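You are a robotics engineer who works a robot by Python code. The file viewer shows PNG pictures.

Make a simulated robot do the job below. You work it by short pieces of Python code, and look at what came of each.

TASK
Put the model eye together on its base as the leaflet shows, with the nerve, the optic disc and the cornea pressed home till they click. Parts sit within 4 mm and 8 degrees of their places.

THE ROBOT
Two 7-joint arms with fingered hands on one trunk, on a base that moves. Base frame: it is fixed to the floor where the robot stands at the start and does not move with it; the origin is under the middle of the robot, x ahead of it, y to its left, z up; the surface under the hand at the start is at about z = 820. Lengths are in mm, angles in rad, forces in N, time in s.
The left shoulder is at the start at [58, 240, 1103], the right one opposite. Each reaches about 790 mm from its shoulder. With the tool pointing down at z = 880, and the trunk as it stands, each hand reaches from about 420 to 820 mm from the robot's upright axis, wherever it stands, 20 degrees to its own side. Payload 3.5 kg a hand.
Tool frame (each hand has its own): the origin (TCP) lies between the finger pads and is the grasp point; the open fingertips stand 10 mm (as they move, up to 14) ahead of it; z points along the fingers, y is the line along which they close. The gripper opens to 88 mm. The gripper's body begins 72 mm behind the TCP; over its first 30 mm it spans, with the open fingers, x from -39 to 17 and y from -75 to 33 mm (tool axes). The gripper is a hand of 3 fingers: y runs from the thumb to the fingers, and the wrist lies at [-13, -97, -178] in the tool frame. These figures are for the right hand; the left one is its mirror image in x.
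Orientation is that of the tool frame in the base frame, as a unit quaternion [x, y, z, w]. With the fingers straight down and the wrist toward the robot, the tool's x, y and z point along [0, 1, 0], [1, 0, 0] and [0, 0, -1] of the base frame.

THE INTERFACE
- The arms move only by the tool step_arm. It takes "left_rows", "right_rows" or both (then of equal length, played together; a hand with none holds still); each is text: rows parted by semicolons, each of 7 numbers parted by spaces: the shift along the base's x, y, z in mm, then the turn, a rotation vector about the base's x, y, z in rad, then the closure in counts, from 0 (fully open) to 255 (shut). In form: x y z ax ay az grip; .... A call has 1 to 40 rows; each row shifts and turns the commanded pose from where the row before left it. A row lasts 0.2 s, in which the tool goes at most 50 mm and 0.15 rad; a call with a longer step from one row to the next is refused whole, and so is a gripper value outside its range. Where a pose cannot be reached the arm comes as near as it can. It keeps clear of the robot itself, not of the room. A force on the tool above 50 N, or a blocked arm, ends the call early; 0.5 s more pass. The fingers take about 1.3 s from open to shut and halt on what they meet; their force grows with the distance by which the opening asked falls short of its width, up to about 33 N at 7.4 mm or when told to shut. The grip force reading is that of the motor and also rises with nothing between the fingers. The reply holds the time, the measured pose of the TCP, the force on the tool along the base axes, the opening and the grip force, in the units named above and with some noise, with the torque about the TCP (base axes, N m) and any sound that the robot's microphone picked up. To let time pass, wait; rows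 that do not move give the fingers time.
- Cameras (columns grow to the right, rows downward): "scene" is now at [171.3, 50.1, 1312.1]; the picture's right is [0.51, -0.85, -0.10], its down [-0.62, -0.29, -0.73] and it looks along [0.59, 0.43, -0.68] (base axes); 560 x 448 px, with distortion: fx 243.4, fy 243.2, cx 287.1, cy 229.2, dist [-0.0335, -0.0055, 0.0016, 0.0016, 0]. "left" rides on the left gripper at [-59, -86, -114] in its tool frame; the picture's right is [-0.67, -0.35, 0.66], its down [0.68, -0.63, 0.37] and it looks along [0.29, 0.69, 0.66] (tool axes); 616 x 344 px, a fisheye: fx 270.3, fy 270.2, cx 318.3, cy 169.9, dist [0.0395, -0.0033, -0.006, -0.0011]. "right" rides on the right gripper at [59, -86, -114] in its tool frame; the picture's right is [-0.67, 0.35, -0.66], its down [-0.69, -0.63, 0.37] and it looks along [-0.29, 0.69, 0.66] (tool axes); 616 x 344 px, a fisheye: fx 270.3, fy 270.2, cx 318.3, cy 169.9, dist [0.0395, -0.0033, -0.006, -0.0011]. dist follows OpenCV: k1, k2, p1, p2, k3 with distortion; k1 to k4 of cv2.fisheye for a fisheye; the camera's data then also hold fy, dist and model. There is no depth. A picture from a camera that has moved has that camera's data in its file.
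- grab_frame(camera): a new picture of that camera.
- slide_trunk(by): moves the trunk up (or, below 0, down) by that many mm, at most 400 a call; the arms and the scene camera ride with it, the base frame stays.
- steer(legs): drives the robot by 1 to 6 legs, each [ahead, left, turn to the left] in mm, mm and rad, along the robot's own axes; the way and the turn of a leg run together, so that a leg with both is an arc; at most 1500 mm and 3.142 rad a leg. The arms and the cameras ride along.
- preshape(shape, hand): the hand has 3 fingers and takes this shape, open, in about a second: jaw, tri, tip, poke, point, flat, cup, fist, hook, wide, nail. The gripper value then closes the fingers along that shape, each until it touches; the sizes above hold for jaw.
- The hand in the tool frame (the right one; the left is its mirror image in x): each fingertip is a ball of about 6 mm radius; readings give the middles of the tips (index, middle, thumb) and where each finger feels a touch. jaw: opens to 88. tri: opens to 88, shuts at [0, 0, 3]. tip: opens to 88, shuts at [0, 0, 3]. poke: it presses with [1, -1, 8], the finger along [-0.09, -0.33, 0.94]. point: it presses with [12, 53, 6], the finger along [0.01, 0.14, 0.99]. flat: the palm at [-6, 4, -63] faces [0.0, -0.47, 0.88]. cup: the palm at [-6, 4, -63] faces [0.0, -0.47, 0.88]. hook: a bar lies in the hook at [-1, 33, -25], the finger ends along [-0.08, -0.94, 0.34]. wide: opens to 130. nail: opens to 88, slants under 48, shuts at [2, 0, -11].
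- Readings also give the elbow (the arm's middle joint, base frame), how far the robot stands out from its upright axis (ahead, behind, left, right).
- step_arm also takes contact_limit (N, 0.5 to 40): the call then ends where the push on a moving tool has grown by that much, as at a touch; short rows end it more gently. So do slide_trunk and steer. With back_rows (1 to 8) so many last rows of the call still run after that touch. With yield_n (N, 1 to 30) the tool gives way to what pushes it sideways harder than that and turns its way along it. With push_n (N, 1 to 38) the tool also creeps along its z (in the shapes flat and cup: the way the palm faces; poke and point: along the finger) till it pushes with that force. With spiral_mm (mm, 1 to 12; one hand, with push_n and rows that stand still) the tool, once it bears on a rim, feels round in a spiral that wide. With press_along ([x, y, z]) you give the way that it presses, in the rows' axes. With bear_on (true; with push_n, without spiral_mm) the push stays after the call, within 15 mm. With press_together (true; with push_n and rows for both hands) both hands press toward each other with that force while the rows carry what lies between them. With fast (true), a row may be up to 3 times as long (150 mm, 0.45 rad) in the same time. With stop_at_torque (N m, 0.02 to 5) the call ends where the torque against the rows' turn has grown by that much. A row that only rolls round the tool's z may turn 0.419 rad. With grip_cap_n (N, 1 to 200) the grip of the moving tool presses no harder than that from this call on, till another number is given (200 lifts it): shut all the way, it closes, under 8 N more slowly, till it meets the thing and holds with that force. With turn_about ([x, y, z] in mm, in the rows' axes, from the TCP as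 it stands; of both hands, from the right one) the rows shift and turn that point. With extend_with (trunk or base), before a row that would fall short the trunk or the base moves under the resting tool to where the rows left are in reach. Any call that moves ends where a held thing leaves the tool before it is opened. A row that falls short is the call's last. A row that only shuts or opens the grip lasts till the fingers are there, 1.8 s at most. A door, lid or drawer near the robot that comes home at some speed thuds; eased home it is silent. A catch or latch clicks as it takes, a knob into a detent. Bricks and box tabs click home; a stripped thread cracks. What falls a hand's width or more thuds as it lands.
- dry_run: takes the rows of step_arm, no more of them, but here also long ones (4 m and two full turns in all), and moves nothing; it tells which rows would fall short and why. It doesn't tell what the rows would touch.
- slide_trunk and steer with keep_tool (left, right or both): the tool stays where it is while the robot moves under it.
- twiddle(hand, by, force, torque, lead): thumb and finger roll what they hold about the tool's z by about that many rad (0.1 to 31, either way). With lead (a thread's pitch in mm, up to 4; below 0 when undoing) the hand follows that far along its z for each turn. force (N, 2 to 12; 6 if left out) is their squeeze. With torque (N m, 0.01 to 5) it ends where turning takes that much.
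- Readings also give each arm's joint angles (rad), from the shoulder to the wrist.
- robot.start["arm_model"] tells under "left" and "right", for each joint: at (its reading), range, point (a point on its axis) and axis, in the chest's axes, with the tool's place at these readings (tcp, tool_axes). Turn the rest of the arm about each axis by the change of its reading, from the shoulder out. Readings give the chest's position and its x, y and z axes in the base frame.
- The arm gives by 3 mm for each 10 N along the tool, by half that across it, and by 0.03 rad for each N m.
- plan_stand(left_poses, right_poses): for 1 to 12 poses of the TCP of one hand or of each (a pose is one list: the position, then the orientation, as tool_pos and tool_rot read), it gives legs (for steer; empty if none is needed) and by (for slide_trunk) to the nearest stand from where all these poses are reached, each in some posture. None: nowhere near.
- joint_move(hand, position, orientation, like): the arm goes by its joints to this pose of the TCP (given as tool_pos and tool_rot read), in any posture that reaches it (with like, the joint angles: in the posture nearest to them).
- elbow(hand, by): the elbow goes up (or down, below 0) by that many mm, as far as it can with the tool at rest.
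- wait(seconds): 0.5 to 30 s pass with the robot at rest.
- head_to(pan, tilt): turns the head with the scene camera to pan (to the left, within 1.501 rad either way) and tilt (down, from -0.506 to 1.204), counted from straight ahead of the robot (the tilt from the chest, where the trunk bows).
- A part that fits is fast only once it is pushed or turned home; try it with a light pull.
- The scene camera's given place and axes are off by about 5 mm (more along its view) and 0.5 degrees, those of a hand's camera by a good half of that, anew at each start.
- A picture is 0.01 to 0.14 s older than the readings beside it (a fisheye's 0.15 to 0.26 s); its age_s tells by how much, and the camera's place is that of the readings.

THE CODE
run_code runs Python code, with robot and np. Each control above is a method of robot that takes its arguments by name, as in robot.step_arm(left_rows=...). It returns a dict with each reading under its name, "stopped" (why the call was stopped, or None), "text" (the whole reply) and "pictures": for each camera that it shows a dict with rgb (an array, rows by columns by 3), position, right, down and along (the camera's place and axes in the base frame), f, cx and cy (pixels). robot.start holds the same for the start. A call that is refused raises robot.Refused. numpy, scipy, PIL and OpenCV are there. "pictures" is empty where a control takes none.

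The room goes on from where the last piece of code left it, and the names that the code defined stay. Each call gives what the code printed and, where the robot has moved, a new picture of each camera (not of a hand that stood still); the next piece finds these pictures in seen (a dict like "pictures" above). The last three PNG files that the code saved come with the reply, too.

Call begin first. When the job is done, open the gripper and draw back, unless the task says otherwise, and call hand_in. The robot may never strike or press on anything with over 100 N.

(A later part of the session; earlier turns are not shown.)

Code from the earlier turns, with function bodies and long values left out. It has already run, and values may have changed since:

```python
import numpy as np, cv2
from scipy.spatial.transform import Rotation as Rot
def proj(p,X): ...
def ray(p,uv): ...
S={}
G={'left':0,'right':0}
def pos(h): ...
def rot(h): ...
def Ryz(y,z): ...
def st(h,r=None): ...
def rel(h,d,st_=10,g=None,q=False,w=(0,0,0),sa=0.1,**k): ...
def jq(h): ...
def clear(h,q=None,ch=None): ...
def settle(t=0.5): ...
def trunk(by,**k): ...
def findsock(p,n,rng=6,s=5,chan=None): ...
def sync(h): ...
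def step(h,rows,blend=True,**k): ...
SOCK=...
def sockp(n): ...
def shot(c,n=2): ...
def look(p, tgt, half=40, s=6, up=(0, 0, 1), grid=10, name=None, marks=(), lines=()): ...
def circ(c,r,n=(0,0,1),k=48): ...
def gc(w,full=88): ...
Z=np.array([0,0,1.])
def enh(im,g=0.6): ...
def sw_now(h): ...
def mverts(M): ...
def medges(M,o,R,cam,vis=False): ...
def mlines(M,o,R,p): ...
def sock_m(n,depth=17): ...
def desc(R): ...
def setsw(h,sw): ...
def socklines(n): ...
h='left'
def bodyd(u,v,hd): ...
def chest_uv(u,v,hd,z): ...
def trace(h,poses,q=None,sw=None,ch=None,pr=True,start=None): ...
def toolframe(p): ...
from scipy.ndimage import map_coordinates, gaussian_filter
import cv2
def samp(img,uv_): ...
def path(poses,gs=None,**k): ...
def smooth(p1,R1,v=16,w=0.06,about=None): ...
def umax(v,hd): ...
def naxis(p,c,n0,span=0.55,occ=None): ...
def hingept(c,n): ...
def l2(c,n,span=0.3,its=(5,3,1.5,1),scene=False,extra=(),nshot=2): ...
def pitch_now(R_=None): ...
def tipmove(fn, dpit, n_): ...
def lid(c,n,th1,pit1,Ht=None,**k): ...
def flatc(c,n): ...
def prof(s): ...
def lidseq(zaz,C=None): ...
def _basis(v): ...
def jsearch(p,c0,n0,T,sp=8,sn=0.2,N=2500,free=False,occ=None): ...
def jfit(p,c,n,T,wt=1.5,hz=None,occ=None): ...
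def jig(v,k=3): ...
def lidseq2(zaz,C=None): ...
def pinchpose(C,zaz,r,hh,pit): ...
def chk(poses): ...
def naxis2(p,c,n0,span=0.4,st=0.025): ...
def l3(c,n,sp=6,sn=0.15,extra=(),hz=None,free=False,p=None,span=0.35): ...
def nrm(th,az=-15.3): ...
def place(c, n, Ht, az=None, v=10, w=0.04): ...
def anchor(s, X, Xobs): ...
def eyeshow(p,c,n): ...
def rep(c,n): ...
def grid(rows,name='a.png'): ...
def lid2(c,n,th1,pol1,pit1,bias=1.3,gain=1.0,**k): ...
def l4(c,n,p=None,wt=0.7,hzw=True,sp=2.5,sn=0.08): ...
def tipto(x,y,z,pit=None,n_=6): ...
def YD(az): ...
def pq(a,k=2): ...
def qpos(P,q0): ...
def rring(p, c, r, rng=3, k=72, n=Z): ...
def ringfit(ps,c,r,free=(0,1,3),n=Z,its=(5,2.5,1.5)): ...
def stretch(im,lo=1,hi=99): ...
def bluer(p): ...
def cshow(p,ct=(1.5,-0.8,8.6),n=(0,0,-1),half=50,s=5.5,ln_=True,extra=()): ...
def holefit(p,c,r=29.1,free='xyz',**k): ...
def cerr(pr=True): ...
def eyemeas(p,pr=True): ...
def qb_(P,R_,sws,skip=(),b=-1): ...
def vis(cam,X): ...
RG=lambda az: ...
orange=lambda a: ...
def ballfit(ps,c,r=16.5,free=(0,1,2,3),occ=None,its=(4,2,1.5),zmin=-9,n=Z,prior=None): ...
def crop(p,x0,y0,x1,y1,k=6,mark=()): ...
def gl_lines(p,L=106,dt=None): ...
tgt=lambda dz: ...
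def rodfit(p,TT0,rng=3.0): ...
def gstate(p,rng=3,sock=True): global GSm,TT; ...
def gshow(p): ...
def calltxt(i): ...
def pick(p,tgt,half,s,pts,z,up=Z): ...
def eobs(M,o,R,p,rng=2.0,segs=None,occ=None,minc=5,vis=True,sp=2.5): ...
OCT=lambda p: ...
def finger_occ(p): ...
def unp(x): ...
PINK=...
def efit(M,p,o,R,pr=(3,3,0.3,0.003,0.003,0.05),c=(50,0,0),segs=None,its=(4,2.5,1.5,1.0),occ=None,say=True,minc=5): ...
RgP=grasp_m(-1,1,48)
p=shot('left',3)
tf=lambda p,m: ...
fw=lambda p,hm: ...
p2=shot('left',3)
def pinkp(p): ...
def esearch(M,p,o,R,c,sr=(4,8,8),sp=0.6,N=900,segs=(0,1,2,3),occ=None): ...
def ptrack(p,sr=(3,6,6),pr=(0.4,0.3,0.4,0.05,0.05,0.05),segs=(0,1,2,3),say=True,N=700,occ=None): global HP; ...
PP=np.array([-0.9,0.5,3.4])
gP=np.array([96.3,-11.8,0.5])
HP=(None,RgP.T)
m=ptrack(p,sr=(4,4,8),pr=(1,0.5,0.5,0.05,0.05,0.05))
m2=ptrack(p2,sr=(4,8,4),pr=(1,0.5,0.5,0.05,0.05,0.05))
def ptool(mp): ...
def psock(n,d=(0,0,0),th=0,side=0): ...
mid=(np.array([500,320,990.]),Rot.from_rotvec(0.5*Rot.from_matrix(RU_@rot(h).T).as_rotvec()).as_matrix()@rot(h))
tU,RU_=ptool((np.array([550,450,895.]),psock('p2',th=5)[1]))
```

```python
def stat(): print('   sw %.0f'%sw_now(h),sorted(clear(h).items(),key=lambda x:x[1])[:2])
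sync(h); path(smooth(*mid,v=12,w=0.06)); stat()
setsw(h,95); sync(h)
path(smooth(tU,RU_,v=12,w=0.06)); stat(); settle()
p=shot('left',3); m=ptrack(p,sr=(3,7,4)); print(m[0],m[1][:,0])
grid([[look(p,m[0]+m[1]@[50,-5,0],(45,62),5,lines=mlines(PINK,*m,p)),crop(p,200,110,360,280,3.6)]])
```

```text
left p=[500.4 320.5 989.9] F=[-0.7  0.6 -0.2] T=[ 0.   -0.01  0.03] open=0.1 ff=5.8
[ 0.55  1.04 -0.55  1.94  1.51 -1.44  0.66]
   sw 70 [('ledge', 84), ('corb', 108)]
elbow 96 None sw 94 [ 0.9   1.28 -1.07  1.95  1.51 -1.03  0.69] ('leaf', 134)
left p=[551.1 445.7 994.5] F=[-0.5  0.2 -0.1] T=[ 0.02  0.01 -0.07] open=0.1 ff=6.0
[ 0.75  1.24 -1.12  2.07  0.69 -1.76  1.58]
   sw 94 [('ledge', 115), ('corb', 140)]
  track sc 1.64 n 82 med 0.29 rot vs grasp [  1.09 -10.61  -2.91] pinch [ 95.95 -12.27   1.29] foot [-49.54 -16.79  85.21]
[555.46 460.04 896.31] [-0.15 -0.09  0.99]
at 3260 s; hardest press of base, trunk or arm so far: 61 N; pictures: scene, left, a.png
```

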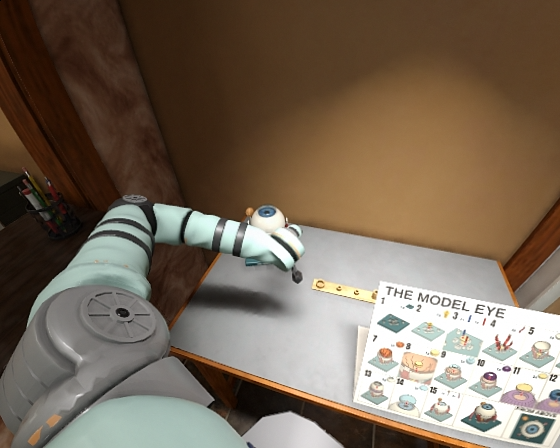

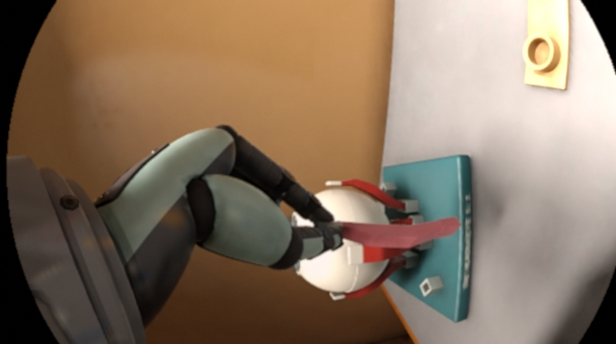

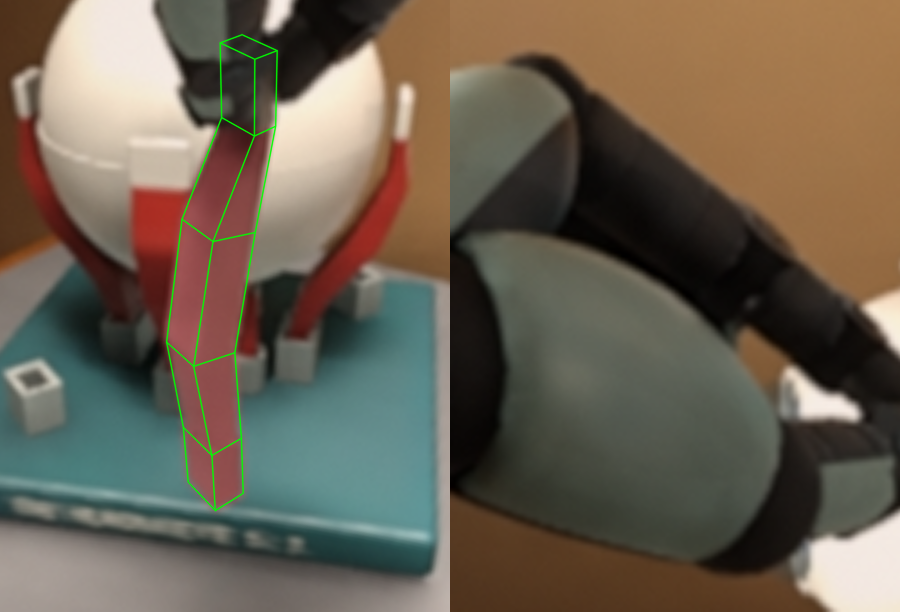

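```python
T0,Rt=toolframe(p); camt=Rt.T@(p['position']-T0)
def onx(uv_,x=-0.8): d=Rt.T@ray(p,np.array(uv_,float)); return camt+d*(x-camt[0])/d[0]
for nm,pts in (('outer',[(333,213),(318,197),(297,182),(286,169),(262,153),(236,135)]),('inner',[(312,220),(296,209),(281,196),(268,192),(245,179)])):
    print(nm,[onx(q).round(1)[1:].tolist() for q in pts])
FC=np.array([[-1.2,6.6,4.3,5.4],[-1,12,-6,6],[-1,17,-17,6.5],[-1,22,-28,7.5],[-1,28,-50,9],[-1,30,-70,9]])
im=crop(p,200,110,360,280,4.5,[circ(T0+Rt@f_[:3],f_[3],T0+Rt@f_[:3]-p['position']) for f_ in FC]); grid([[enh(im,0.55)]])
```

```text
outer [[16.7, 17.1], [27.8, 8.4], [34.0, -8.1], [43.4, -14.0], [48.0, -32.2], [53.4, -50.6]]
inner [[2.0, -10.2], [6.3, -20.4], [12.4, -28.8], [11.2, -37.8], [13.9, -51.2]]
at 3260 s; hardest press of base, trunk or arm so far: 61 N; pictures: a.png
```

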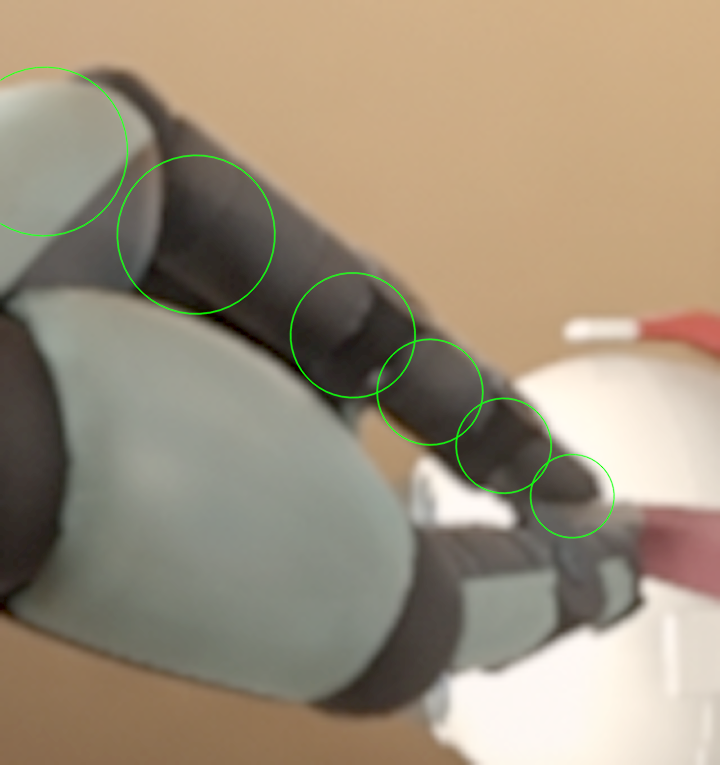

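```python
FC=np.array([[-1.2,6.8,4.0,5.4],[-1,13,-6,6],[-1,18.5,-17,6.5],[-1,24,-28,7.5],[-1,31,-50,9],[-1,33,-70,10]])
EC=np.array([663.8,559.3,941.8])
def fclear(T,R_): X=T+FC[:,:3]@R_.T; return (np.linalg.norm(X-EC,axis=1)-60-FC[:,3])
for th in (4,5,6,7,8):
    print(th,[fclear(*ptool(psock('p2',(-d,0,0),th))).min().round(1) for d in (-3,0,3,5,7)],fclear(*ptool(psock('p2',(-5,0,0),th))).round(1),'dmax %.1f'%((8.8-8/np.cos(np.radians(th)))/np.tan(np.radians(th))+4*np.sin(np.radians(th))))
```

```text
4 [np.float64(0.1), np.float64(-1.1), np.float64(-2.1), np.float64(-2.7), np.float64(-3.3)] [ 0.4 -2.7 -2.5 -0.4 11.7 27.8] dmax 11.4
5 [np.float64(1.9), np.float64(0.8), np.float64(-0.3), np.float64(-0.9), np.float64(-1.4)] [ 2.1 -0.9 -0.5  1.5 13.5 29.6] dmax 9.1
6 [np.float64(3.7), np.float64(2.6), np.float64(1.6), np.float64(1.0), np.float64(0.4)] [ 3.8  1.   1.4  3.5 15.4 31.4] dmax 7.6
7 [np.float64(5.5), np.float64(4.4), np.float64(3.4), np.float64(2.8), np.float64(2.2)] [ 5.5  2.8  3.3  5.4 17.3 33.2] dmax 6.5
8 [np.float64(7.3), np.float64(6.2), np.float64(5.2), np.float64(4.6), np.float64(4.1)] [ 7.2  4.6  5.2  7.4 19.2 35. ] dmax 5.7
at 3260 s; hardest press of base, trunk or arm so far: 61 N; pictures: none, as the robot has not moved
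```

```python
TH=6.5
def pgo(n,d,th=None,side=0,v=8,**k):
    sync(h); T_,R_=ptool(psock(n,d,TH if th is None else th,side)); return path(smooth(T_,R_,v=v,about=HP[0]),**k)
setsw(h,104); sync(h)
pgo('p2',(30,25,10),v=10); stat(); pgo('p2',(14,2,0)); stat(); settle()
def pstate(n,sr=(1.5,2.5,2),segs=(0,1,2,3),N=500,pr=(0.3,0.2,0.3,0.03,0.04,0.04),say=True):
    global SO
    settle(); F=np.array(S['left_mean force']); p=shot('left',3); f=findsock(p,n,3)
    if f and f[1]>0.6: SO=f[2]
    m=ptrack(p,sr=sr,segs=segs,N=N,pr=pr,say=say); o_,R2=sock_m(n,0); d=R2.T@(m[0]-o_-SO); a=np.degrees(Rot.from_matrix(R2.T@m[1]).as_rotvec()); T0,Rt=toolframe(p)
    print('>> foot',d,'tilt',a,'F',F,'sock',SO,'%.2f'%(f[1] if f else 0),'fclear %.1f'%fclear(T0-SO,Rt).min()); return p,m,d,a
def pshow(p,m,n):
    c=sockp(n)+SO+6*Z; return [enh(look(p,c,22,8.3),0.8),enh(look(p,c,22,8.3,lines=mlines(PINK,*m,p)+[L+SO for L in socklines(n)]),0.8),enh(look(p,m[0]+m[1]@[55,-5,0],(65,65),2.81,lines=mlines(PINK,*m,p)),0.8)]
SO=np.zeros(3); p,m,d,a=pstate('p2',sr=(3,5,4),N=800); grid([pshow(p,m,'p2')])
```

```text
elbow 36 None sw 103 [ 0.95  1.29 -1.38  2.07  0.72 -1.73  1.71] ('leaf', 145)
left p=[563.2 575.6 989.3] F=[-0.8  0.1  1. ] T=[ 0.   -0.01  0.02] open=0.1 ff=6.2
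[ 0.83  1.63 -1.38  1.95  0.43 -0.97  1.5 ]
   sw 119 [('eye', 91), ('m180', 124)]
left p=[588.3 577.2 973.2] F=[-0.1  1.5  0.3] T=[-0.01 -0.03 -0.02] open=0.1 ff=6.3
[ 0.87  1.55 -1.42  1.82  0.44 -0.91  1.44]
   sw 118 [('eye', 61), ('m180', 96)]
  track sc 1.73 n 106 med 0.21 rot vs grasp [-0.71 -9.97 -3.78] pinch [ 95.77 -12.18   1.34] foot [-49.8  -17.8   84.62]
>> foot [13.8   3.73 -1.52] tilt [-2.17  0.63  5.38] F [ 0.07 -0.15 -0.48] sock [ 0.13 -1.62  0.  ] 0.80 fclear 10.8
at 3267 s; hardest press of base, trunk or arm so far: 61 N; pictures: scene, left, a.png
```

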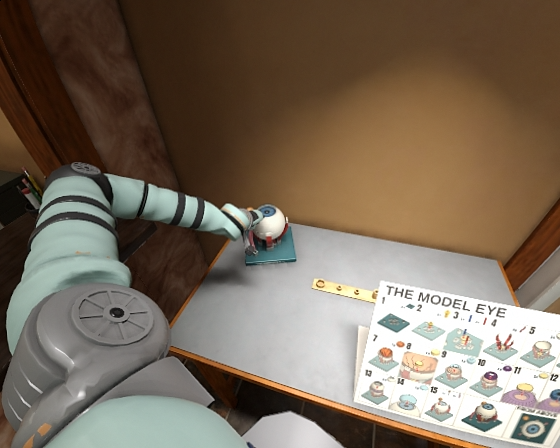

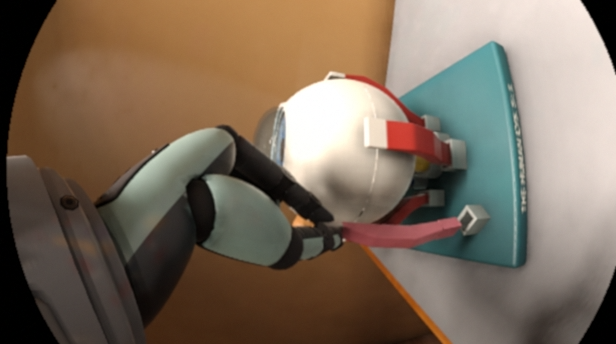

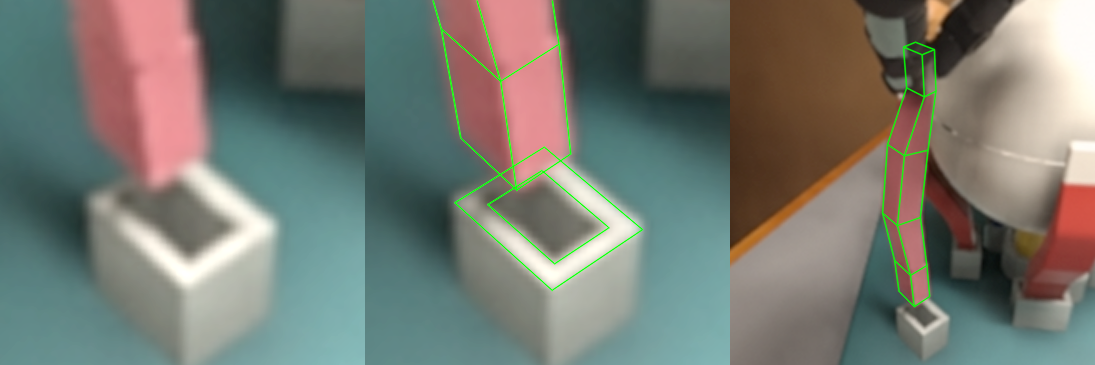

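```python
def pcorr(n,m,dt,th,side=0,rotk=1.0,vs=3.0,**k):
    o2,R2=psock(n,dt,th,side); w=Rot.from_matrix(R2@m[1].T).as_rotvec()*rotk; Q=Rot.from_rotvec(w).as_matrix()
    arm=-(rot(h)@HP[0]); dT=(o2+SO-m[0])+(Q@arm-arm)
    return rel(h,dT,st_=vs,w=w,sa=0.02,q=True,**k)
pcorr('p2',m,(5,0,0),TH); p,m,d,a=pstate('p2')
pcorr('p2',m,(2.5,0,0),TH,rotk=0.6); p,m,d,a=pstate('p2'); grid([pshow(p,m,'p2')])
```

```text
track sc 1.61 n 104 med 0.21 rot vs grasp [ 0.31 -9.94 -2.71] pinch [ 95.88 -11.89   0.85] foot [-50.73 -15.94  84.53]
>> foot [ 6.15 -1.49  1.67] tilt [ 0.82 -0.03  7.51] F [-0.33 -0.05  0.13] sock [ 0.9  -0.47  0.  ] 0.65 fclear 6.5
  track sc 1.67 n 105 med 0.20 rot vs grasp [ -0.83 -10.66  -4.19] pinch [ 95.78 -12.     1.09] foot [-48.93 -18.27  85.01]
>> foot [ 2.31  1.58 -1.26] tilt [-0.41 -0.53  5.72] F [-0.15 -0.1  -0.28] sock [ 0.9  -0.47  0.  ] 0.58 fclear 4.6
at 3271 s; hardest press of base, trunk or arm so far: 61 N; pictures: scene, left, a.png
```

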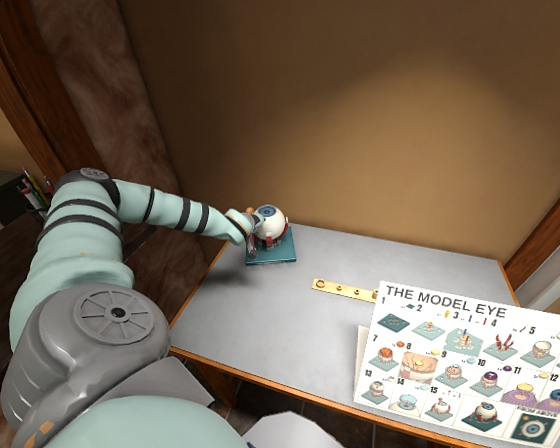

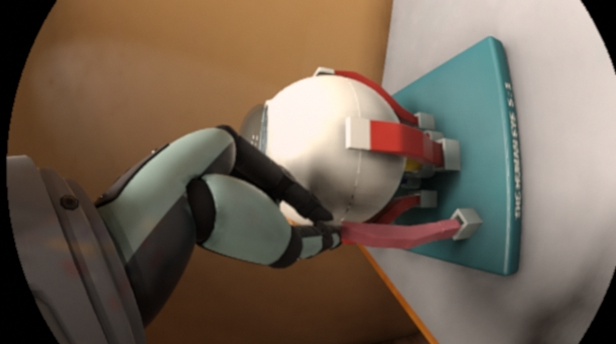

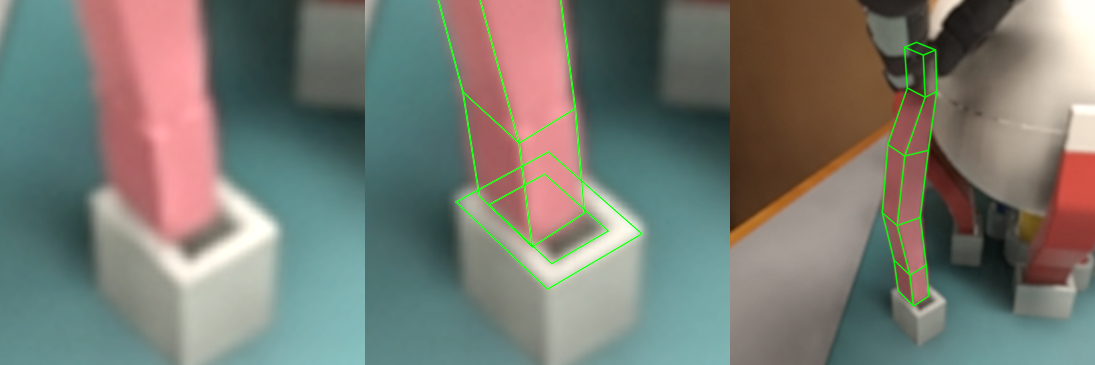

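```python
def socktrack(p,n,rng=2.0):
    # socket's outer top edge and upright edges, as a box model
    o_,R2=sock_m(n,0); d=SOCK[n][3]; M=np.array([[-15,-d[0],-15,d[0],d[1]],[0,-d[0],0,d[0],d[1]]],float)
    occ=None
    if HP[0] is not None:
        m=fw(p,HP); occ=cv2.convexHull(proj(p,(mverts(PINK)[:3]@m[1].T+m[0]).reshape(-1,3)).astype(np.float32))
    mm=efit(M,p,o_+SO,R2,pr=(0.02,1.5,1.5,0.002,0.002,0.002),c=(0,0,0),its=(rng,1.2,0.9),occ=occ,say=False); return mm[0]-o_,len(efit.ob[0]),efit.med
for i in range(3):
    p,m,d,a=pstate('p2'); print(socktrack(p,'p2'),S['left_fingertips'])
```

```text
track sc 1.65 n 105 med 0.20 rot vs grasp [ -0.9  -10.62  -4.19] pinch [ 95.78 -12.01   1.09] foot [-48.97 -18.27  84.98]
>> foot [ 2.31  1.58 -1.21] tilt [-0.48 -0.49  5.72] F [-0.03 -0.04 -0.26] sock [ 0.9  -0.47  0.  ] 0.58 fclear 4.6
(array([ 1.01, -0.51,  0.  ]), 42, np.float64(0.20160279261053193)) [[-0.9, 6.9, 2.6], [7.0, -1.3, -50.1], [-0.3, -5.8, 3.4]]
  track sc 1.65 n 104 med 0.20 rot vs grasp [ -0.79 -10.64  -4.19] pinch [ 95.79 -12.01   1.1 ] foot [-48.96 -18.29  85.  ]
>> foot [ 2.3   1.6  -1.23] tilt [-0.37 -0.51  5.71] F [-0.1   0.3  -0.16] sock [ 0.9  -0.47  0.  ] 0.58 fclear 4.6
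(array([ 1.  , -0.49,  0.  ]), 43, np.float64(0.2304060064452657)) [[-0.9, 6.9, 2.6], [7.0, -1.3, -50.1], [-0.3, -5.8, 3.4]]
  track sc 1.70 n 105 med 0.20 rot vs grasp [-0.79 -8.96 -4.1 ] pinch [ 95.88 -11.98   0.98] foot [-51.52 -18.15  83.58]
>> foot [2.19 1.78 1.68] tilt [-0.51  1.17  5.81] F [ 0.17 -0.04 -0.44] sock [ 1.27 -0.57  0.  ] 0.63 fclear 4.9
(array([ 1.02, -0.51,  0.  ]), 39, np.float64(0.21089650682930922)) [[-0.9, 6.9, 2.6], [7.0, -1.3, -50.1], [-0.3, -5.8, 3.4]]
at 3274 s; hardest press of base, trunk or arm so far: 61 N; pictures: scene
```

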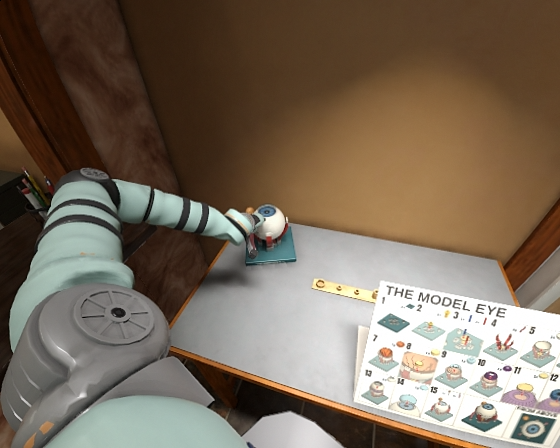

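```python
FR=[]
for i in range(8):
    settle(); FR.append(shot('left',1))
grid([[crop(q,425,200,485,250,4.5) for q in FR[:4]],[crop(q,425,200,485,250,4.5) for q in FR[4:]],[crop(p,425,200,485,250,4.5,mlines(PINK,*m,p)),crop(p,425,200,485,250,4.5),crop(FR[0],295,200,355,250,4.5),crop(FR[7],295,200,355,250,4.5)]])
```

```text
at 3282 s; hardest press of base, trunk or arm so far: 61 N; pictures: scene, a.png
```

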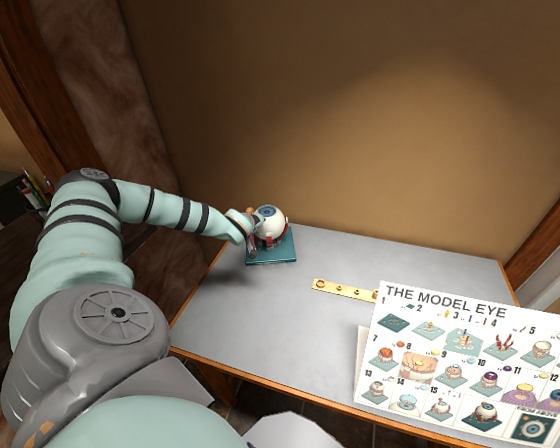

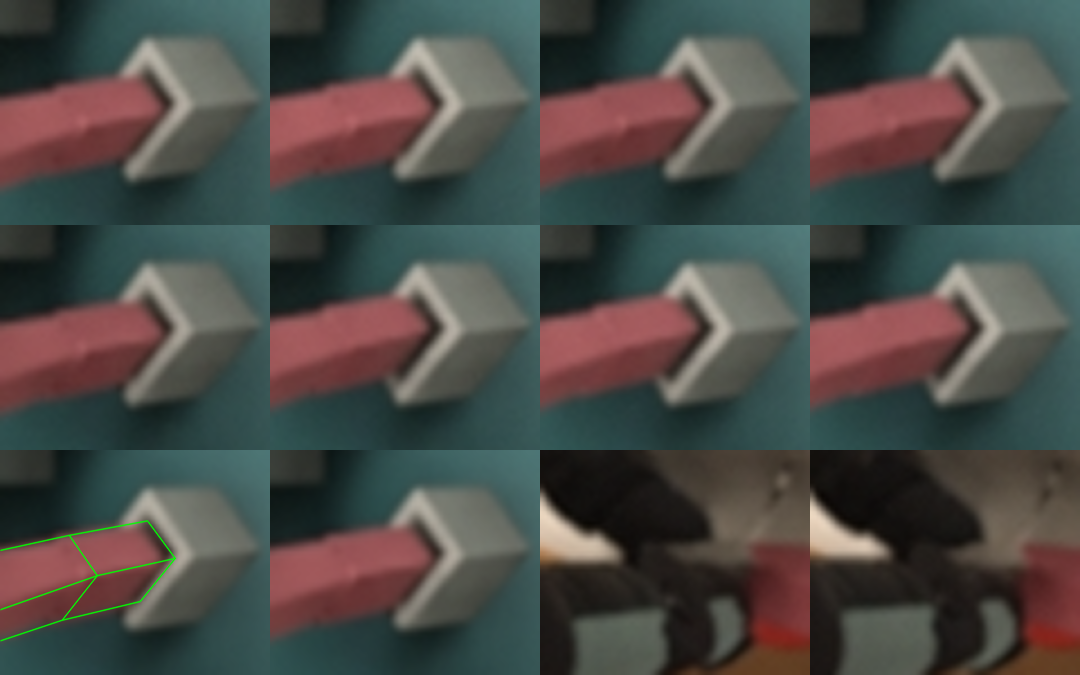

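```python
_eobs0=eobs
def eobs(M,o,R,p,rng=2.0,segs=None,occ=None,minc=5,vis=True,sp=2.5):
    if M is not PINK: return _eobs0(M,o,R,p,rng,segs,occ,minc,vis,sp)
    V_,ed=medges(M,o,R,p['position'],vis); rgb=p['rgb'].astype(np.float32); ob=[]; s=np.arange(-rng-2,rng+2.01,0.1); n=len(M)
    if '_pk' not in p: p['_pk']=np.clip((rgb[...,0]-rgb[...,1]-np.maximum(0,rgb[...,1]-rgb[...,2])),-5,None).astype(np.float32)
    sil=set((a,b) for a,b,_ in medges(M,o,R,p['position'],False)[1])
    for a,b,sg in ed:
        if segs is not None and sg not in segs: continue
        if a[0]==b[0] and 0<a[0]<n-1: continue
        A,B=V_[a],V_[b]; L=np.linalg.norm(B-A); k=max(4,int(L/sp))
        for t in(np.arange(k)+.5)/k*0.7+0.15:
            X=A+(B-A)*t; v=X-p['position']; m=np.cross(v,B-A)
            if np.linalg.norm(m)<0.25*np.linalg.norm(v)*L: continue
            m/=np.linalg.norm(m)
            if m@(X-V_[sg:sg+2].mean((0,1)))<0: m=-m
            U=proj(p,X+s[:,None]*m)
            if U.min()<2 or U[:,0].max()>rgb.shape[1]-3 or U[:,1].max()>rgb.shape[0]-3: continue
            if occ is not None and cv2.pointPolygonTest(occ,tuple(float(x) for x in U[len(s)//2]),True)>-2.5: continue
            if (a,b) in sil and sg<4:
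                d=-gaussian_filter(samp(p['_pk'],U[None])[0],4,order=1)*10; mc=minc
            else:
                d=np.linalg.norm(gaussian_filter(samp(rgb,U[None])[0],(3.5,0),order=(1,0))*10,axis=1)/np.sqrt(3); mc=minc
            pk=[j for j in range(20,len(s)-20) if d[j]>=d[j-1] and d[j]>d[j+1] and d[j]>mc]
            if not pk: continue
            j=max(pk,key=lambda j:np.sqrt(d[j])*np.exp(-0.5*(s[j]/rng)**2))
            ob.append((a,b,t,ray(p,U[j]),np.sign(np.cross(v,B-A)@m),X+m*s[j]))
    return ob
def pstate(n,sr=(1.5,2,2),segs=(0,1,2,3),N=300,pr=(0.3,0.2,0.3,0.03,0.04,0.04),say=False,p=None):
    global SO
    if p is None: settle(); p=shot('left',2)
    F=np.array(S['left_mean force']); m=ptrack(p,sr=sr,segs=segs,N=N,pr=pr,say=say); SO,k_,md=socktrack(p,n)
    o_,R2=sock_m(n,0); d=R2.T@(m[0]-o_-SO); a=np.degrees(Rot.from_matrix(R2.T@m[1]).as_rotvec()); T0,Rt=toolframe(p)
    print('>> foot',d,'tilt',a,'F',F,'sock',SO[:2],k_,'in hand',HP[0],'med %.2f'%efit.med,'fclear %.1f'%fclear(T0-SO,Rt).min()); return p,m,d,a
for q in (p,FR[0],FR[4],FR[7]): pstate('p2',p=q)
p,m,d,a=pstate('p2'); grid([pshow(p,m,'p2')])
```

```text
>> foot [ 2.16  0.08 -0.52] tilt [-1.07 -0.15  6.62] F [ 0.13 -0.28 -0.3 ] sock [ 1.05 -0.49] 41 in hand [-49.78 -16.69  84.97] med 0.21 fclear 4.7
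>> foot [ 2.17  0.16 -0.47] tilt [-1.04 -0.12  6.59] F [ 0.13 -0.28 -0.3 ] sock [ 1.07 -0.51] 41 in hand [-49.82 -16.73  84.93] med 0.21 fclear 4.7
>> foot [ 2.13  0.27 -0.49] tilt [-0.28 -0.2   6.59] F [ 0.13 -0.28 -0.3 ] sock [ 1.16 -0.47] 42 in hand [-49.79 -16.77  84.99] med 0.20 fclear 4.8
>> foot [ 2.2  -1.23 -0.68] tilt [-1.79 -0.16  7.46] F [ 0.13 -0.28 -0.3 ] sock [ 1.1  -0.43] 41 in hand [-49.7  -15.35  85.25] med 0.21 fclear 4.7
>> foot [ 2.15 -0.97 -0.7 ] tilt [-1.97 -0.22  7.3 ] F [-0.09  0.17  0.23] sock [ 1.14 -0.44] 43 in hand [-49.69 -15.57  85.27] med 0.21 fclear 4.8
at 3283 s; hardest press of base, trunk or arm so far: 61 N; pictures: scene, a.png
```

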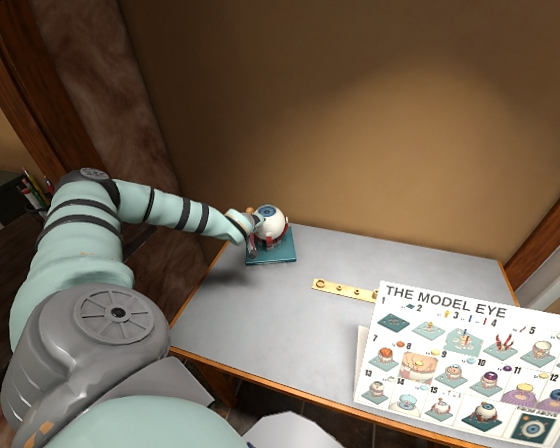

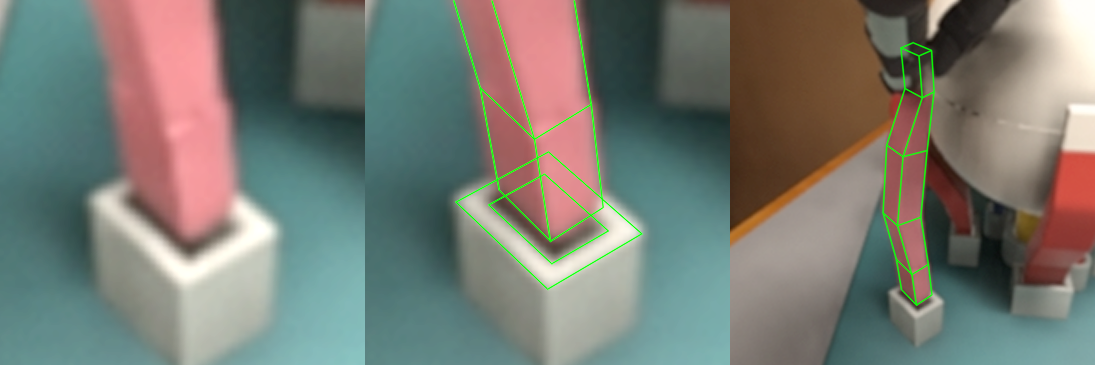

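```python
def ptry(n,o_aim=-0.1,t_aim=0.0,dz=-1.8,out=0.3):
    o_,R2=sock_m(n,0); p,m,d,a=pstate(n); e=np.array([0,o_aim-d[1],t_aim-d[2]])
    rows=[list(R2@(e+[min(0,1.6-d[0]),0,0]))+[0,0,0,255],[0]*6+[255]]+[list(R2@[(dz-min(d[0],1.6))/3,out/3,0])+[0,0,0,255]]*3
    r=step(h,rows); return pstate(n)
p,m,d,a=ptry('p2'); grid([pshow(p,m,'p2')])
```

```text
>> foot [ 2.17 -0.85 -0.57] tilt [-1.98 -0.1   7.23] F [0.02 0.18 0.05] sock [ 1.11 -0.48] 40 in hand [-49.82 -15.7   85.14] med 0.20 fclear 4.8
>> foot [-1.53 -1.25 -0.84] tilt [-1.75 -0.75  7.97] F [ 0.28  0.26 -0.03] sock [-0.31 -0.98] 43 in hand [-49.05 -14.37  85.87] med 0.29 fclear 4.3
at 3287 s; hardest press of base, trunk or arm so far: 61 N; pictures: scene, left, a.png
```

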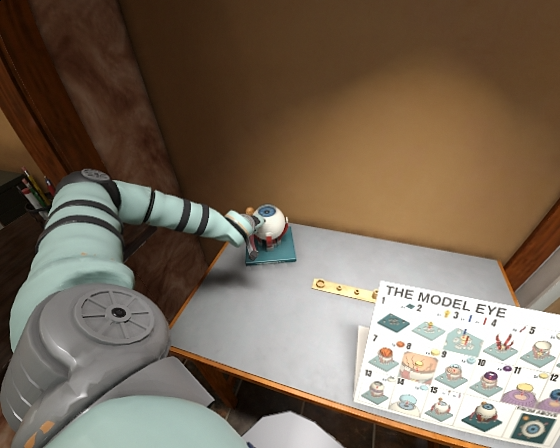

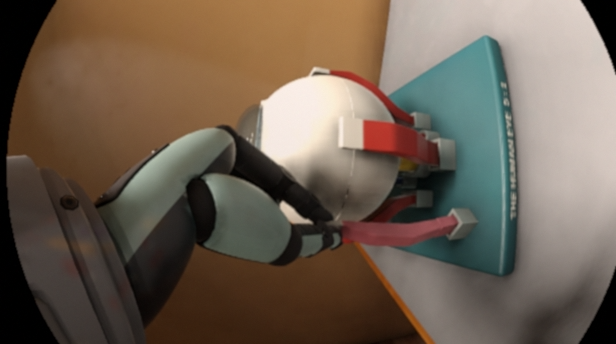

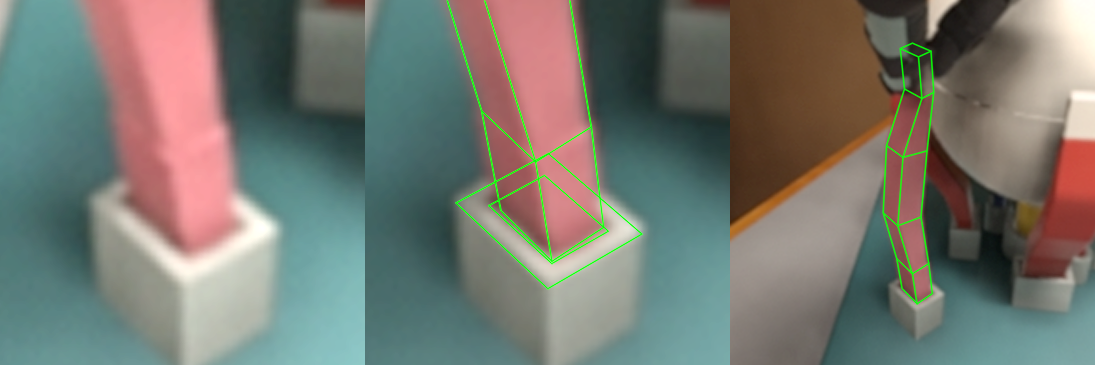

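```python
def pinch_s(p,n):
    o_,R2=sock_m(n,0); T0,Rt=toolframe(p); return R2.T@(T0+Rt@PP-o_-SO)
def ptarget(d,th): t=np.radians(th); return np.array([95.8*np.cos(t)+11.9*np.sin(t)-d,-11.9*np.cos(t)+95.8*np.sin(t),0.9])
o_,R2=sock_m('p2',0); print(pinch_s(p,'p2'),ptarget(5.5,6.2))
for dd,th in ((3.5,6.8),(5.5,6.2)):
    e=ptarget(dd,th)-pinch_s(p,'p2'); rel(h,R2@e,st_=1.0,q=True); p,m,d,a=pstate('p2',segs=(1,2,3)); print(pinch_s(p,'p2'),S['left_touch'])
    if S['left_mean force'][2]>1.0: break
grid([pshow(p,m,'p2')])
```

```text
[95.07  0.24  1.56] [91.02 -1.48  0.9 ]
>> foot [-5.37 -2.47 -1.84] tilt [-2.11 -0.78  7.63] F [ 0.05 -0.11  0.5 ] sock [-0.77 -1.05] 38 in hand [-48.97 -15.08  85.84] med 0.35 fclear 1.4
[91.29 -1.57  0.7 ] [[-1.2, 2.8, 2.8], None, [-0.5, -1.5, 2.8]]
>> foot [-5.4  -2.86 -2.4 ] tilt [-1.91 -1.21  7.83] F [-0.1  -0.1   0.25] sock [-0.73 -1.02] 42 in hand [-48.45 -14.69  86.25] med 0.32 fclear 1.3
[91.27 -1.61  0.81] [[-1.0, 3.3, 3.3], None, [-0.3, -2.0, 3.3]]
at 3290 s; hardest press of base, trunk or arm so far: 61 N; pictures: scene, a.png
```

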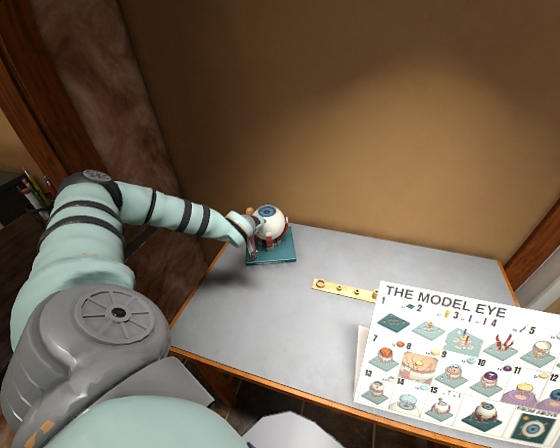

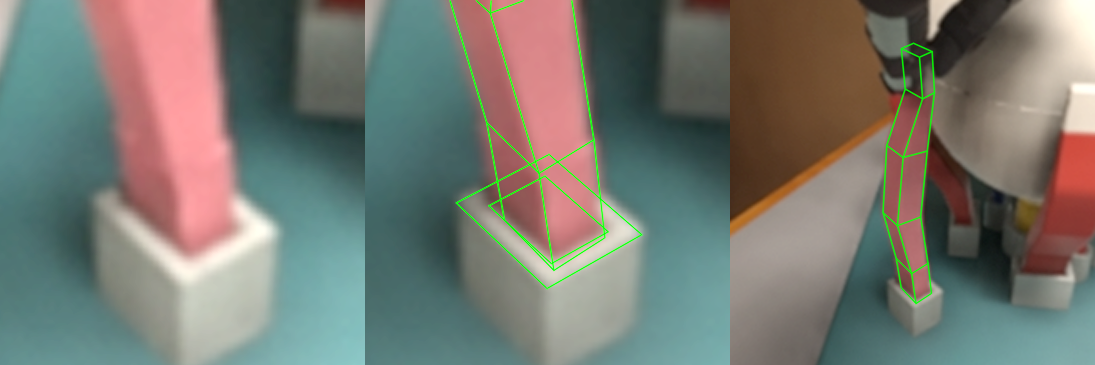

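```python
step(h,[list(R2@[0,1.0,0])+[0,0,0,255]]); r=step(h,[list(R2@[0,0.9,0])+[0,0,0,gc(5.5)],[0]*6+[gc(5.5)],[0]*6+[gc(5.5)]]); settle(); print(S['left_fingertips'],S['left_opening'],S['left_touch'],S['left_mean force'])
pa=shot('left',2)
c=sockp('p2')+SO
grid([[enh(look(pa,c+6*Z,22,8.3),0.8),enh(look(pa,c+45*Z,65,2.81),0.8),crop(pa,280,180,380,280,3.65)]])
```

```text
[[-1.2, 9.6, 4.3], [7.1, -2.9, -40.5], [-0.4, -10.0, 2.0]] 4.7 [[-1.0, 3.4, 2.8], None, [0.6, -2.3, 2.9]] [-0.17, 0.03, 0.04]
at 3293 s; hardest press of base, trunk or arm so far: 61 N; pictures: scene, left, a.png
```

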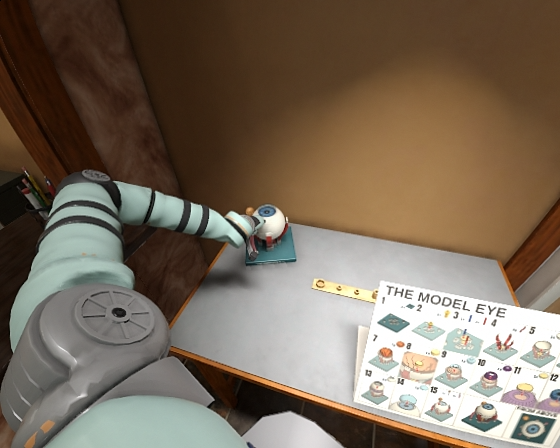

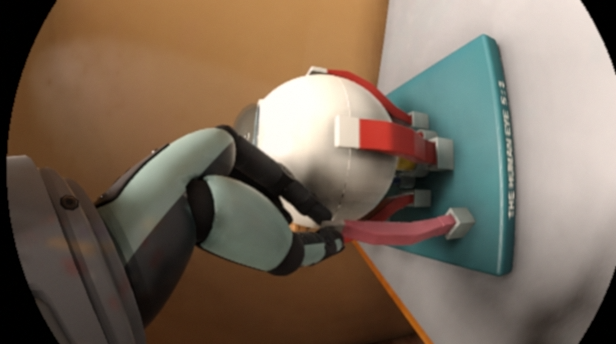

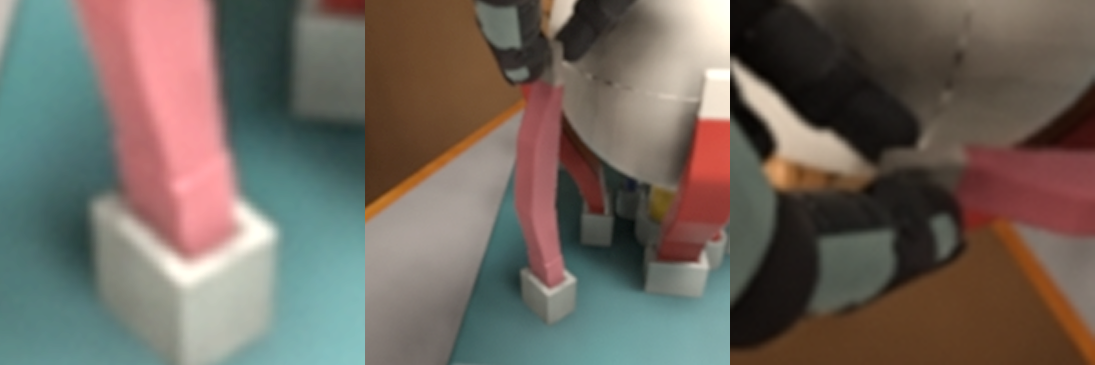

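```python
dv=R2@np.array([0.65,0.05,0.75]); r=step(h,[list(dv*2.0)+[0,0,0,G[h]]]*7+[list(dv*4.0+R2@[0,1,0])+[0,0,0,G[h]]]*5); st(h,r); settle(1.0)
pb=shot('left',3); HP=(None,HP[1]); SO,_,_=socktrack(pb,'p2'); o_,R2=sock_m('p2',0)
mP=esearch(PINK,pb,o_+SO-17*Z,R2,(8,0,0),sr=(1,2,2),sp=1.0,segs=(1,2,3)); mP=efit(PINK,pb,*mP,pr=(3,0.3,0.5,0.02,0.04,0.04),c=(8,0,0),segs=[1,2,3,4],its=(2,1.2)); print(R2.T@(mP[0]-o_-SO),np.degrees(Rot.from_matrix(R2.T@mP[1]).as_rotvec()))
grid([[enh(look(pb,c+6*Z,22,8.3),0.8),enh(look(pb,c+45*Z,65,2.81),0.8),enh(look(pb,c+45*Z,65,2.81,lines=mlines(PINK,*mP,pb)),0.8)]])
```

```text
left p=[573.6 554.6 978.1] F=[0.3 0.1 0.7] T=[-0.03  0.04  0.  ] open=4.7 ff=0.0
efit n 105 med 0.20 shift [ 2.36 -0.08  0.11] rot [ 0.12 -2.29  1.96]
[-14.07  -0.43   0.45] [ 0.61 -3.67  3.75]
at 3297 s; hardest press of base, trunk or arm so far: 61 N; pictures: scene, left, a.png
```

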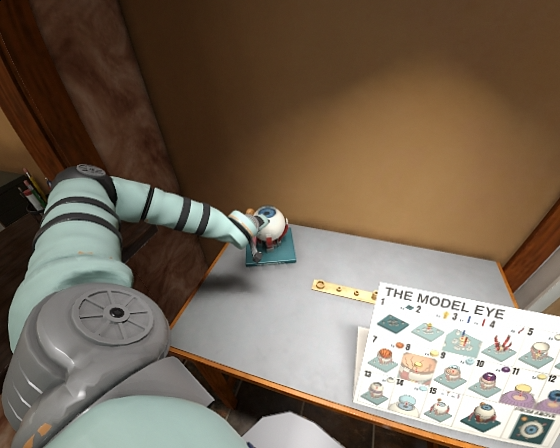

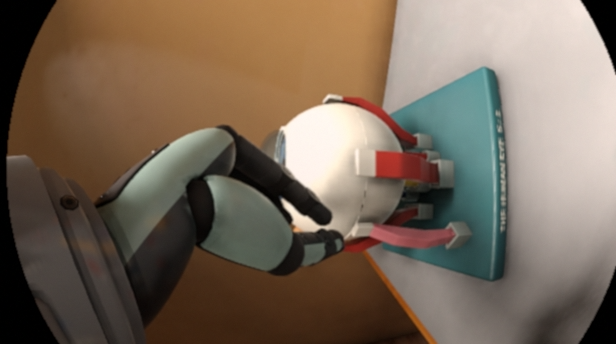

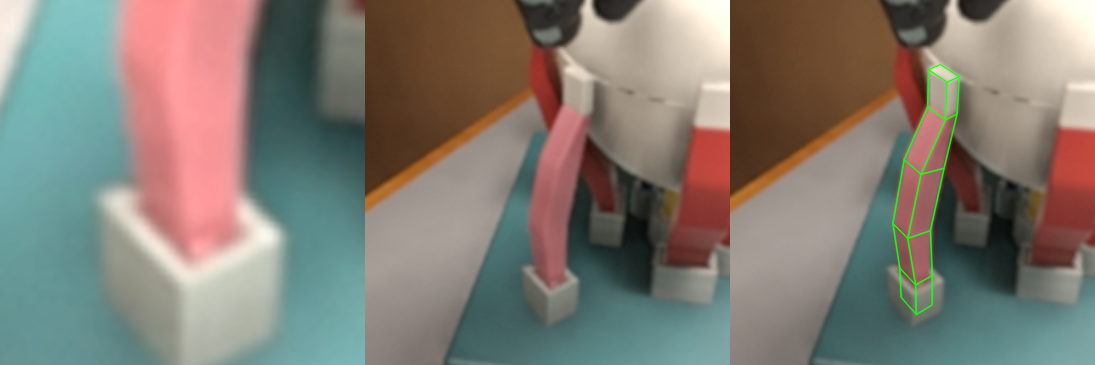

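```python
def grasp_t(s):
    a=np.radians(s); return Ryz([0,0,1],[-np.cos(a),-np.sin(a),0])
g2=np.array([79,-7.8,0.])
def tpose2(mp,Rg,g): R_=mp[1]@Rg; return mp[0]+mp[1]@g-R_@PP,R_
for st__ in ((38.8,175.5,-21.9,1272),(38.8,175.5,-35,1200),(38,180,-45,1200),(38,180,-45,1130),(38,140,-40,1200)):
    ch=chest_uv(*st__); print(st__,bodyd(*st__[:3]))
    for n_,s_ in (('p2',5),('p1',5)):
        T_,R_=tpose2(sock_m(n_,17),grasp_t(s_),g2); print('  ',n_,desc(R_),end=''); pq(qb_(T_,R_,(55,75,95,115)),2)
```

```text
(38.8, 175.5, -21.9, 1272) {'col': 26, 'legs': 230, 'wall': 466}
   p2 y az -105 z az -15 el -85    []
   p1 y az 75 z az 165 el -85    []
(38.8, 175.5, -35, 1200) {'col': 18, 'legs': 258, 'wall': 439}
   p2 y az -105 z az -15 el -85    [(-11, 55, '[ 0.34  1.17  0.27  0.83  2.46 -2.36 -1.09]', 0.41, ('eye', -11)), (-11, 75, '[ 0.32  1.3  -0.04  0.82  2.62 -2.13 -1.26]', 0.24, ('eye', -11))]
   p1 y az 75 z az 165 el -85    [(-11, 55, '[ 0.8   0.97 -0.23  0.86  0.98 -2.06  2.12]', 0.8, ('eye', -11)), (-11, 75, '[ 0.87  1.1  -0.59  0.86  1.26 -1.97  2.21]', 0.79, ('eye', -11))]
(38, 180, -45, 1200) {'col': 21, 'legs': 256, 'wall': 426}
   p2 y az -105 z az -15 el -85    [(-10, 75, '[-0.16  1.28  0.42  0.92  2.63 -2.15 -1.25]', 0.24, ('eye', -10)), (-11, 55, '[-0.05  1.15  0.65  0.92  2.5  -2.42 -1.04]', 0.36, ('eye', -11))]
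   p1 y az 75 z az 165 el -85    [(-11, 55, '[ 0.44  1.08  0.1   1.05  1.05 -2.17  2.18]', 0.69, ('eye', -11)), (-11, 75, '[ 0.45  1.25 -0.21  1.06  1.3  -2.05  2.28]', 0.73, ('eye', -11))]
(38, 180, -45, 1130) {'col': 21, 'legs': 256, 'wall': 426}
   p2 y az -105 z az -15 el -85    [(-11, 55, '[-0.15  1.22  0.85  1.05  2.79 -2.65 -0.73]', 0.07, ('eye', -11)), (-11, 75, '[-0.34  1.35  0.71  1.03  2.8  -2.29 -1.05]', 0.06, ('eye', -11))]
   p1 y az 75 z az 165 el -85    [(-10, 115, '[ 0.95  1.74 -1.15  1.26  1.8  -1.76  2.33]', 0.67, ('eye', -10)), (-11, 55, '[ 0.41  1.19  0.26  1.23  1.31 -2.47  2.32]', 0.39, ('eye', -11))]
(38, 140, -40, 1200) {'col': 18, 'legs': 254, 'wall': 469}
   p2 y az -105 z az -15 el -85    [(-11, 55, '[ 0.18  1.22  0.45  0.69  2.49 -2.46 -1.16]', 0.37, ('eye', -11)), (-11, 75, '[ 0.13  1.33  0.17  0.68  2.66 -2.25 -1.33]', 0.2, ('eye', -11))]
   p1 y az 75 z az 165 el -85    [(-11, 55, '[ 0.56  1.07  0.    0.95  0.98 -2.05  2.06]', 0.81, ('eye', -11)), (-11, 75, '[ 0.6   1.22 -0.34  0.95  1.24 -1.95  2.15]', 0.85, ('eye', -11))]
at 3297 s; hardest press of base, trunk or arm so far: 61 N; pictures: none, as the robot has not moved
```

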